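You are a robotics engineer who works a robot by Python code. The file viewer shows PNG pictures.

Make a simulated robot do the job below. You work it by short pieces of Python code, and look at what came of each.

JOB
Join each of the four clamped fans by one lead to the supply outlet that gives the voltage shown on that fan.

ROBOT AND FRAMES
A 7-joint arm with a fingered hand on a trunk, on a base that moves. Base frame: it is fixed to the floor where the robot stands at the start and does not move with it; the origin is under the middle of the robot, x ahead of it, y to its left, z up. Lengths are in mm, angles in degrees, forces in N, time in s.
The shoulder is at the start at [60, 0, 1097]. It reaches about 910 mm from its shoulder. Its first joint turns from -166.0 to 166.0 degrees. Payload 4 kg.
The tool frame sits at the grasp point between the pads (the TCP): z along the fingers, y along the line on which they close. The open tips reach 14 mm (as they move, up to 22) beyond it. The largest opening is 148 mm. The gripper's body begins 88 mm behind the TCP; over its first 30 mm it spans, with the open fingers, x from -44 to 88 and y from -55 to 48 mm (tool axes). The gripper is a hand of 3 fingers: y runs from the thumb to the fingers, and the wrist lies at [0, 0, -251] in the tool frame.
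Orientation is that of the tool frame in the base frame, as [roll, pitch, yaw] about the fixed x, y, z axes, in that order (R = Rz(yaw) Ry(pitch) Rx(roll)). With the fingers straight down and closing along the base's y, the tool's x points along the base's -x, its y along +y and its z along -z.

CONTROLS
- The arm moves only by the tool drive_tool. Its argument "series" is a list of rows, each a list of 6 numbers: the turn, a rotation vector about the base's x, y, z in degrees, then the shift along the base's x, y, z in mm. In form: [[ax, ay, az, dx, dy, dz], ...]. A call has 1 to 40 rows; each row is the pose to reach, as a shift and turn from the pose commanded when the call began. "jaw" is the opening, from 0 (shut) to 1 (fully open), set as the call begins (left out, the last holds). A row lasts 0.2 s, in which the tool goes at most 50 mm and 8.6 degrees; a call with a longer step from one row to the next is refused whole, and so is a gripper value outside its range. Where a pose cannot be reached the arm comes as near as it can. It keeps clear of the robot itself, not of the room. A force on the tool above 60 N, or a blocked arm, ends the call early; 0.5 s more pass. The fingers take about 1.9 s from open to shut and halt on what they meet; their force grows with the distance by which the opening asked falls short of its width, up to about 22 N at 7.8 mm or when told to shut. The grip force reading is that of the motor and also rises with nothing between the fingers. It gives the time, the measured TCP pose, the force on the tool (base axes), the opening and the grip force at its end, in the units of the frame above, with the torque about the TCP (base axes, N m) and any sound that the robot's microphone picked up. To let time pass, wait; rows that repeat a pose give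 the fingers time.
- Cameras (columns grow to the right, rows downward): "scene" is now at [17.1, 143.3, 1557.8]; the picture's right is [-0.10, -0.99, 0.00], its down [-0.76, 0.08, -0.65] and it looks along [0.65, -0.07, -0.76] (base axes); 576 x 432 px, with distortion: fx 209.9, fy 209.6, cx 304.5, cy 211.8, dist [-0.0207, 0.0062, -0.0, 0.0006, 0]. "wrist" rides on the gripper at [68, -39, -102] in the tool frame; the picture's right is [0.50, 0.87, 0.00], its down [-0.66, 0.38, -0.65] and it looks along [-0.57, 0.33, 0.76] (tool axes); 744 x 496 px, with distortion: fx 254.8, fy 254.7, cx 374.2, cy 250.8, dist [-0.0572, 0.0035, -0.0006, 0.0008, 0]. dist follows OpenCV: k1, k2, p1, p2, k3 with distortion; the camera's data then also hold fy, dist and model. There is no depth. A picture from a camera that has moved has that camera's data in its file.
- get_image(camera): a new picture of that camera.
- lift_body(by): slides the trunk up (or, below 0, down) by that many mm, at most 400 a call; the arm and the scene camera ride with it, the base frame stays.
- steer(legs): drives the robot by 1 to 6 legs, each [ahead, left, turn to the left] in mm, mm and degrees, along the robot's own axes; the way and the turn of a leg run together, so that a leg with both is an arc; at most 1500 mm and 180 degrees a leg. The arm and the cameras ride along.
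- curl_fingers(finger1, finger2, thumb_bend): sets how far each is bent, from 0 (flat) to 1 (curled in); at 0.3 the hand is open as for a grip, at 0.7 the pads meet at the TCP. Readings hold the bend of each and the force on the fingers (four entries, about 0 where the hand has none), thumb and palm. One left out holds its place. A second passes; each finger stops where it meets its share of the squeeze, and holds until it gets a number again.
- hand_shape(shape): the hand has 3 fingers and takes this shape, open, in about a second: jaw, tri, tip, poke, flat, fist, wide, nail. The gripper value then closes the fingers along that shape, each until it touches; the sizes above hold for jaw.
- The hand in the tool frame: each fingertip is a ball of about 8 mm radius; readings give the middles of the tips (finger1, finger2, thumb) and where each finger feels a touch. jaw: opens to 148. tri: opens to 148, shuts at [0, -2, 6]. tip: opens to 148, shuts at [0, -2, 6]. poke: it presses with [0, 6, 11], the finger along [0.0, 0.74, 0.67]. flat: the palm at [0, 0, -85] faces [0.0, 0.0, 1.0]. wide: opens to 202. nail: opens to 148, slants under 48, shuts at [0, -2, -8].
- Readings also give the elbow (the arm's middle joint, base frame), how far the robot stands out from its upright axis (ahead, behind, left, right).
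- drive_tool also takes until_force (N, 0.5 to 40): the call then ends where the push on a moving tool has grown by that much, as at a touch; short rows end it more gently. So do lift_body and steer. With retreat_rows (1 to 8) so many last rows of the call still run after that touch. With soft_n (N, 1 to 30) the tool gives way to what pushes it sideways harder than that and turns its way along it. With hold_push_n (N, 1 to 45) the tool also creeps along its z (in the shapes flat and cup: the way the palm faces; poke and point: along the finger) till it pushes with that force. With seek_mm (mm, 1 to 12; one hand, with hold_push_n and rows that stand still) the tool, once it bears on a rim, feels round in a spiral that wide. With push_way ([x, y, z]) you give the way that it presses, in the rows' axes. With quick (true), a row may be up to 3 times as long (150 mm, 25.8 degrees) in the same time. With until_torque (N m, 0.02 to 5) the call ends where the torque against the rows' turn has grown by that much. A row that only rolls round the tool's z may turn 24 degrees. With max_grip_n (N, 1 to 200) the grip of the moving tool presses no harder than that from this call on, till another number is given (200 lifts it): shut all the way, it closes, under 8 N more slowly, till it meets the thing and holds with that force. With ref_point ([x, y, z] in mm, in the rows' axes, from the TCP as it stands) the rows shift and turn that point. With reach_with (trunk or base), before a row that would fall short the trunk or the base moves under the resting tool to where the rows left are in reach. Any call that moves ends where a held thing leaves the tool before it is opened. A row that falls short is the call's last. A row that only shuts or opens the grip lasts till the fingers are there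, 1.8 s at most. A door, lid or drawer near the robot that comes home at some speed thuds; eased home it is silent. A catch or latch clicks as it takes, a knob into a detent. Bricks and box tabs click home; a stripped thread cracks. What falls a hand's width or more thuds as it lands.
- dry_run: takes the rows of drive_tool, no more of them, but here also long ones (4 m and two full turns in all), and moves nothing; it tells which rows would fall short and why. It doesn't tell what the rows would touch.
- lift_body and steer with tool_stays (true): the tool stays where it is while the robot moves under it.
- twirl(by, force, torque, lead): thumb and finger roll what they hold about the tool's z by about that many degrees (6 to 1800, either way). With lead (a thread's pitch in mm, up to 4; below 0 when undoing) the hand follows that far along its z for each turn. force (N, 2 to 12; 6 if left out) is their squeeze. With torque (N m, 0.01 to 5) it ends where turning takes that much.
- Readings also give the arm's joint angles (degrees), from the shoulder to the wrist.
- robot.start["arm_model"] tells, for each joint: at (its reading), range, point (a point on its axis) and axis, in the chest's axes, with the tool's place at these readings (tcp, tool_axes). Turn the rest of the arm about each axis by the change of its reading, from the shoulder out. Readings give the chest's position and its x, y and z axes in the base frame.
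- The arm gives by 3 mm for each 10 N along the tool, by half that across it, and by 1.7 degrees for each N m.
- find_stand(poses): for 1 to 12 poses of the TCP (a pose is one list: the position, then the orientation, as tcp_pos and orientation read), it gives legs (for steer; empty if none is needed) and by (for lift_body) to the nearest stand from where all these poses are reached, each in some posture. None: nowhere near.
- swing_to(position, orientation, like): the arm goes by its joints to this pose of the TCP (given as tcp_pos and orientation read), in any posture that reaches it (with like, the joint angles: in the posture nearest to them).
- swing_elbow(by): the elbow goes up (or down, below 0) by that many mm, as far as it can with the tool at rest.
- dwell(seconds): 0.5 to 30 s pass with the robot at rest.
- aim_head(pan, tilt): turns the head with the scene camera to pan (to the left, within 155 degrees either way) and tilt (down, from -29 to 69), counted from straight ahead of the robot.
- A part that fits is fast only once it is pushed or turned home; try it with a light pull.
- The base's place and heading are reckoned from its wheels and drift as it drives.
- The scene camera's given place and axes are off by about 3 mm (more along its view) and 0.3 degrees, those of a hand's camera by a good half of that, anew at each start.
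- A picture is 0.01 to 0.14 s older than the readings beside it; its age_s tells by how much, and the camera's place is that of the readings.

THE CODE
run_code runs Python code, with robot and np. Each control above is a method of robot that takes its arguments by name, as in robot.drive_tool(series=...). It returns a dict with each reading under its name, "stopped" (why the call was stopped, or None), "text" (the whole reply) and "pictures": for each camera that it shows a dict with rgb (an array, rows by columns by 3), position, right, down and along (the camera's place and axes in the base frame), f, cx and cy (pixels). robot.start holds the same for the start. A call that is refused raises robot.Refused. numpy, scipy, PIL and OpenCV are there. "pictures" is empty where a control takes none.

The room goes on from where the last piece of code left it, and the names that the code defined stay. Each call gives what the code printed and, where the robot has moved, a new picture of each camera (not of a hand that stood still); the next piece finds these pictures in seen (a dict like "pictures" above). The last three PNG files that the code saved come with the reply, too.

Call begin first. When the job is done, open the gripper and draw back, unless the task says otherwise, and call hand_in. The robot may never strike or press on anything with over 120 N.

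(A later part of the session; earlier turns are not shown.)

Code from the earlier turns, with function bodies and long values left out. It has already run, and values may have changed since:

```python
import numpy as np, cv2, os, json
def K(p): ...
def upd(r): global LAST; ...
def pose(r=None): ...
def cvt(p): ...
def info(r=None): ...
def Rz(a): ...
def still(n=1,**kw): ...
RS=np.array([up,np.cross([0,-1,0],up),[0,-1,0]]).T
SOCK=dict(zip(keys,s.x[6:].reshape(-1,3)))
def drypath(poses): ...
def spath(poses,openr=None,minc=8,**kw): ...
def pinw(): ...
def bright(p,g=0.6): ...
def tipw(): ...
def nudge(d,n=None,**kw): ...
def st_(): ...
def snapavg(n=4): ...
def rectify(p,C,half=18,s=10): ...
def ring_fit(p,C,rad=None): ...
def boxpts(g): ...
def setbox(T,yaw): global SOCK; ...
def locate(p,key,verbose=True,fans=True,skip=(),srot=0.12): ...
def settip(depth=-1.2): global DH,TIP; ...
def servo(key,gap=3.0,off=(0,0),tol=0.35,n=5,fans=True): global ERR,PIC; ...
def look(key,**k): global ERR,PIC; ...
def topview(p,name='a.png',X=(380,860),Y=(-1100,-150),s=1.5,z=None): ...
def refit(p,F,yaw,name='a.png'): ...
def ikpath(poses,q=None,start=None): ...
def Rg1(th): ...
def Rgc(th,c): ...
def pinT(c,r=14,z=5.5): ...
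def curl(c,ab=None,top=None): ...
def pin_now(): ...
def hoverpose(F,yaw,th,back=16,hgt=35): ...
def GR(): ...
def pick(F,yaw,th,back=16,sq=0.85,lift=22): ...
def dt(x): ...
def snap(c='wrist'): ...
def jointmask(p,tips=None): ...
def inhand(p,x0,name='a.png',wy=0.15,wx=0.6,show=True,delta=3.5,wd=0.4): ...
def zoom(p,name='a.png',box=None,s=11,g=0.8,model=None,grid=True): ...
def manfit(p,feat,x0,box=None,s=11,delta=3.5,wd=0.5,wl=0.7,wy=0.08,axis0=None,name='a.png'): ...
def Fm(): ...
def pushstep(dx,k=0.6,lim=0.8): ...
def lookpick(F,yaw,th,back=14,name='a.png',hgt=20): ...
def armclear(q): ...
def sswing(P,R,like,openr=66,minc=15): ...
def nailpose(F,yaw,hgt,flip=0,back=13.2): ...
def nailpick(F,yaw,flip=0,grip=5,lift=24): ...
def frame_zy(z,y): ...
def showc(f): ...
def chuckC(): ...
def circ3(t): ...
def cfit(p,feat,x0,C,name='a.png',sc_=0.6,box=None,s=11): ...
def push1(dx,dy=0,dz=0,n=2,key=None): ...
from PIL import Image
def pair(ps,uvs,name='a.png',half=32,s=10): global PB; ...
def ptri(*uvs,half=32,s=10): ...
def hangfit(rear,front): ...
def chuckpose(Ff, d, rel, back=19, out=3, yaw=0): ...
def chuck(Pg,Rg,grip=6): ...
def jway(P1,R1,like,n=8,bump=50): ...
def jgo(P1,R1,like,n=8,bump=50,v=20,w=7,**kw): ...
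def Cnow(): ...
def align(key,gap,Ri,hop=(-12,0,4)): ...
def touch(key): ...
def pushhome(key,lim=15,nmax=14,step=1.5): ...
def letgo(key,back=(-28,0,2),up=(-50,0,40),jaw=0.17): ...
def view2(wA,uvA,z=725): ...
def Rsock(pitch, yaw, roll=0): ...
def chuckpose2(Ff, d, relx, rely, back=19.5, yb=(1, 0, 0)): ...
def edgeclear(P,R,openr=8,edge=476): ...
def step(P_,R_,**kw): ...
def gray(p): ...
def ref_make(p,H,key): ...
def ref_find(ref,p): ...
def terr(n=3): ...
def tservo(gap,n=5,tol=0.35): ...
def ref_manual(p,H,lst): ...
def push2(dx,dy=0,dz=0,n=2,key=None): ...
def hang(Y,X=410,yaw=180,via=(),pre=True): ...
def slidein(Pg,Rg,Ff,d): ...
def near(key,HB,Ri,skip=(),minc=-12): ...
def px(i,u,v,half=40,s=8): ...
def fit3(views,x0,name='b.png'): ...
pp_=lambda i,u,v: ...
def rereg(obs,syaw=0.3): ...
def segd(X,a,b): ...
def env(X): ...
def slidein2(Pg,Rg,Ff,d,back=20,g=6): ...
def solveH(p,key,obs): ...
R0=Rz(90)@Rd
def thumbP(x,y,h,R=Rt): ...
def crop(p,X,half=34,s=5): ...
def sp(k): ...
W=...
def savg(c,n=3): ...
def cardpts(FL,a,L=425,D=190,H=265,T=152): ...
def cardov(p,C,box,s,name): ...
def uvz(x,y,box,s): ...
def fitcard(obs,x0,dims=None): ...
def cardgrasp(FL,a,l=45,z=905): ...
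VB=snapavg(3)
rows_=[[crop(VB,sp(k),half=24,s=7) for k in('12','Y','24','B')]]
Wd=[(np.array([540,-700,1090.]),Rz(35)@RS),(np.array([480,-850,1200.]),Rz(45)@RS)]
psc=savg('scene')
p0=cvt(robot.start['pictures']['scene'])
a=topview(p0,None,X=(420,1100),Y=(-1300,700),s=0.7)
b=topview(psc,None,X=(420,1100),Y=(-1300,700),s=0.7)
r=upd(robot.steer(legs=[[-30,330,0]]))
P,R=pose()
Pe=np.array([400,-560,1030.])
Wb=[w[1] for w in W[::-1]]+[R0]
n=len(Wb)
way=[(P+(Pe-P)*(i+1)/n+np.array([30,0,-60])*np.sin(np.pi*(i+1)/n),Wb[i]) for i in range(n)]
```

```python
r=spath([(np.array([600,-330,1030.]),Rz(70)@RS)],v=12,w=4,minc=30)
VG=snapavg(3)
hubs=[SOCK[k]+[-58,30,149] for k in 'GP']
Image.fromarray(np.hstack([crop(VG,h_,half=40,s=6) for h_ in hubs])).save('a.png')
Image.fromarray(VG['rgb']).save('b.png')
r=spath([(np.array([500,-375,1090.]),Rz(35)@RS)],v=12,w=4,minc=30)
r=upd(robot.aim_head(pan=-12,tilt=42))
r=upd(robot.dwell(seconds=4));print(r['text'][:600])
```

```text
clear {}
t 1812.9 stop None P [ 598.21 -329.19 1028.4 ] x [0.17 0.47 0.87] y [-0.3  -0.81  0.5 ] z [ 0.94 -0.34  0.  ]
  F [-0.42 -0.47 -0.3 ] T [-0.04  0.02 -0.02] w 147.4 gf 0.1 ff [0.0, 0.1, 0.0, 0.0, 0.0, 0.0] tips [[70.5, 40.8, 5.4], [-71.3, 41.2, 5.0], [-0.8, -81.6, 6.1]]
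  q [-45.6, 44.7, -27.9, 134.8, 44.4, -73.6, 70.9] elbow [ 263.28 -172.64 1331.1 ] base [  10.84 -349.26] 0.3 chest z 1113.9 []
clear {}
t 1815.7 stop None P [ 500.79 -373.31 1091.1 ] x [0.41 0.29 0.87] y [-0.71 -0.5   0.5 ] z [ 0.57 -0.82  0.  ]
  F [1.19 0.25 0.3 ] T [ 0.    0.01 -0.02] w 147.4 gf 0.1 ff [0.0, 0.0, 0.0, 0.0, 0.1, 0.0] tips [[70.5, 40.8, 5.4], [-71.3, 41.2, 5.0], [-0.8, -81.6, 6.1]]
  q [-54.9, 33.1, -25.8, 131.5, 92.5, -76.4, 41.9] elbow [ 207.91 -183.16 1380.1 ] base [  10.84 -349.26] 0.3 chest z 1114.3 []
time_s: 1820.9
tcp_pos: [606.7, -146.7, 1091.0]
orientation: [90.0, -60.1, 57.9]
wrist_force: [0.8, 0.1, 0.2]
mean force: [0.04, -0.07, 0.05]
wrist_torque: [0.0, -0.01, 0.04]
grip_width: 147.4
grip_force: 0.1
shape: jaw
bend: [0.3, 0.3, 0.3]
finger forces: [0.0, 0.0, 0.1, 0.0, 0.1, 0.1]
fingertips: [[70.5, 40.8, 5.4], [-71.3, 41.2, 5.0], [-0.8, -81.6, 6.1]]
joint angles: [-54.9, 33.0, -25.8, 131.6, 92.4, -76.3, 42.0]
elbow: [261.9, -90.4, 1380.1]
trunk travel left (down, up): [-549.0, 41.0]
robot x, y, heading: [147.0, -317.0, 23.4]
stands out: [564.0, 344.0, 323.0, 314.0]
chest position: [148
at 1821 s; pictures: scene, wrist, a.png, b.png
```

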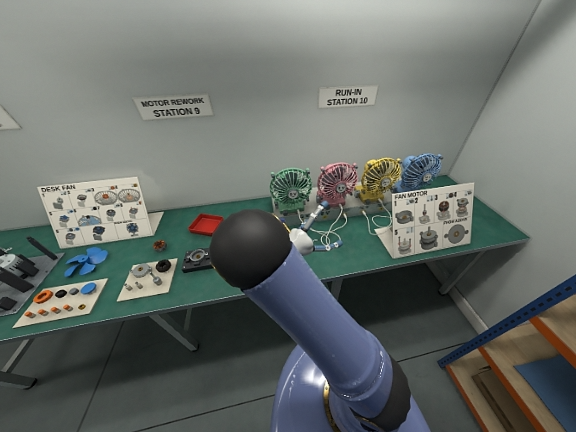

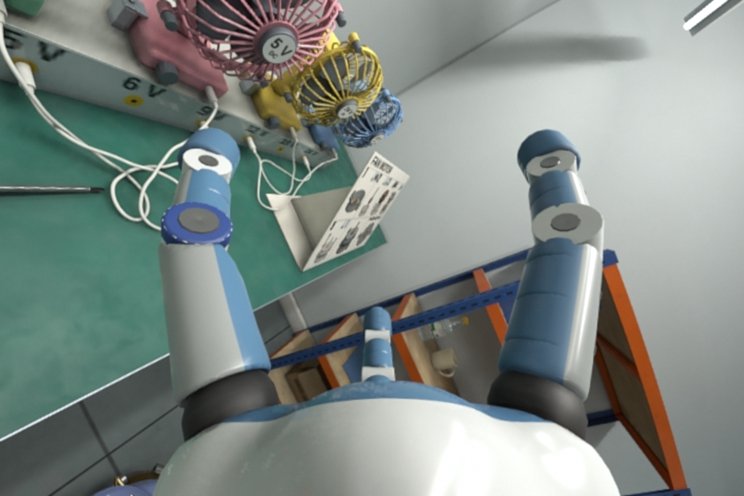

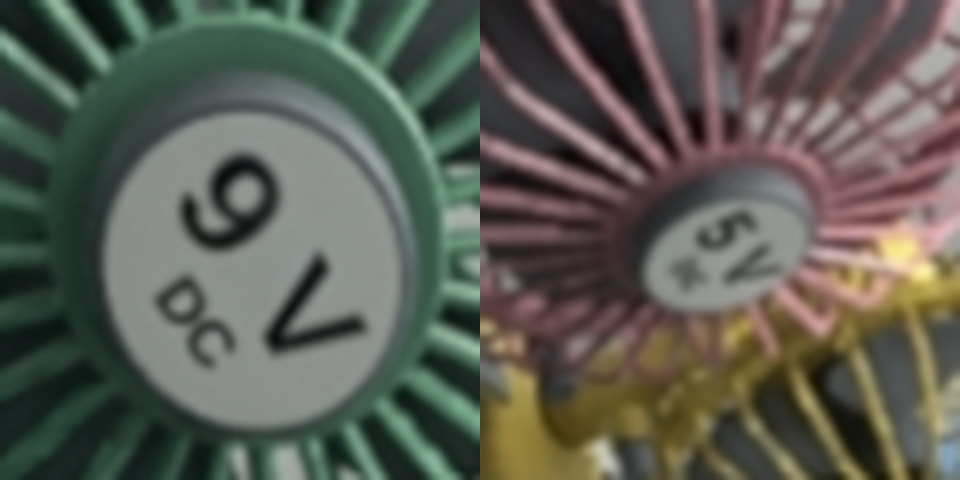

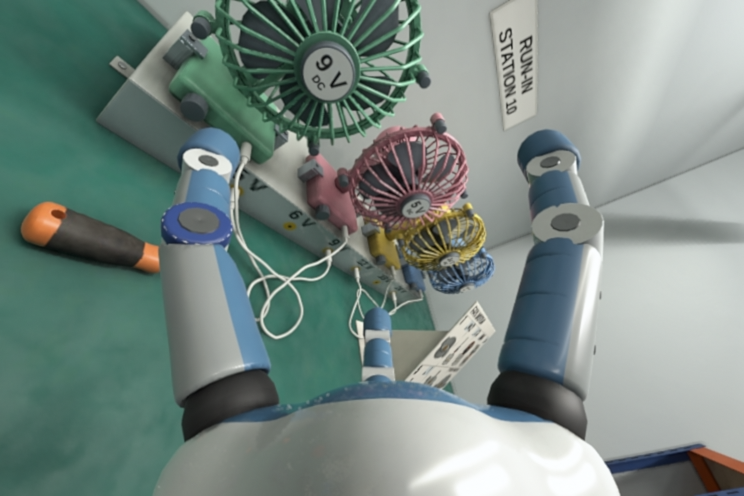

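Request:
hand_in()

```text
Handed in.
```

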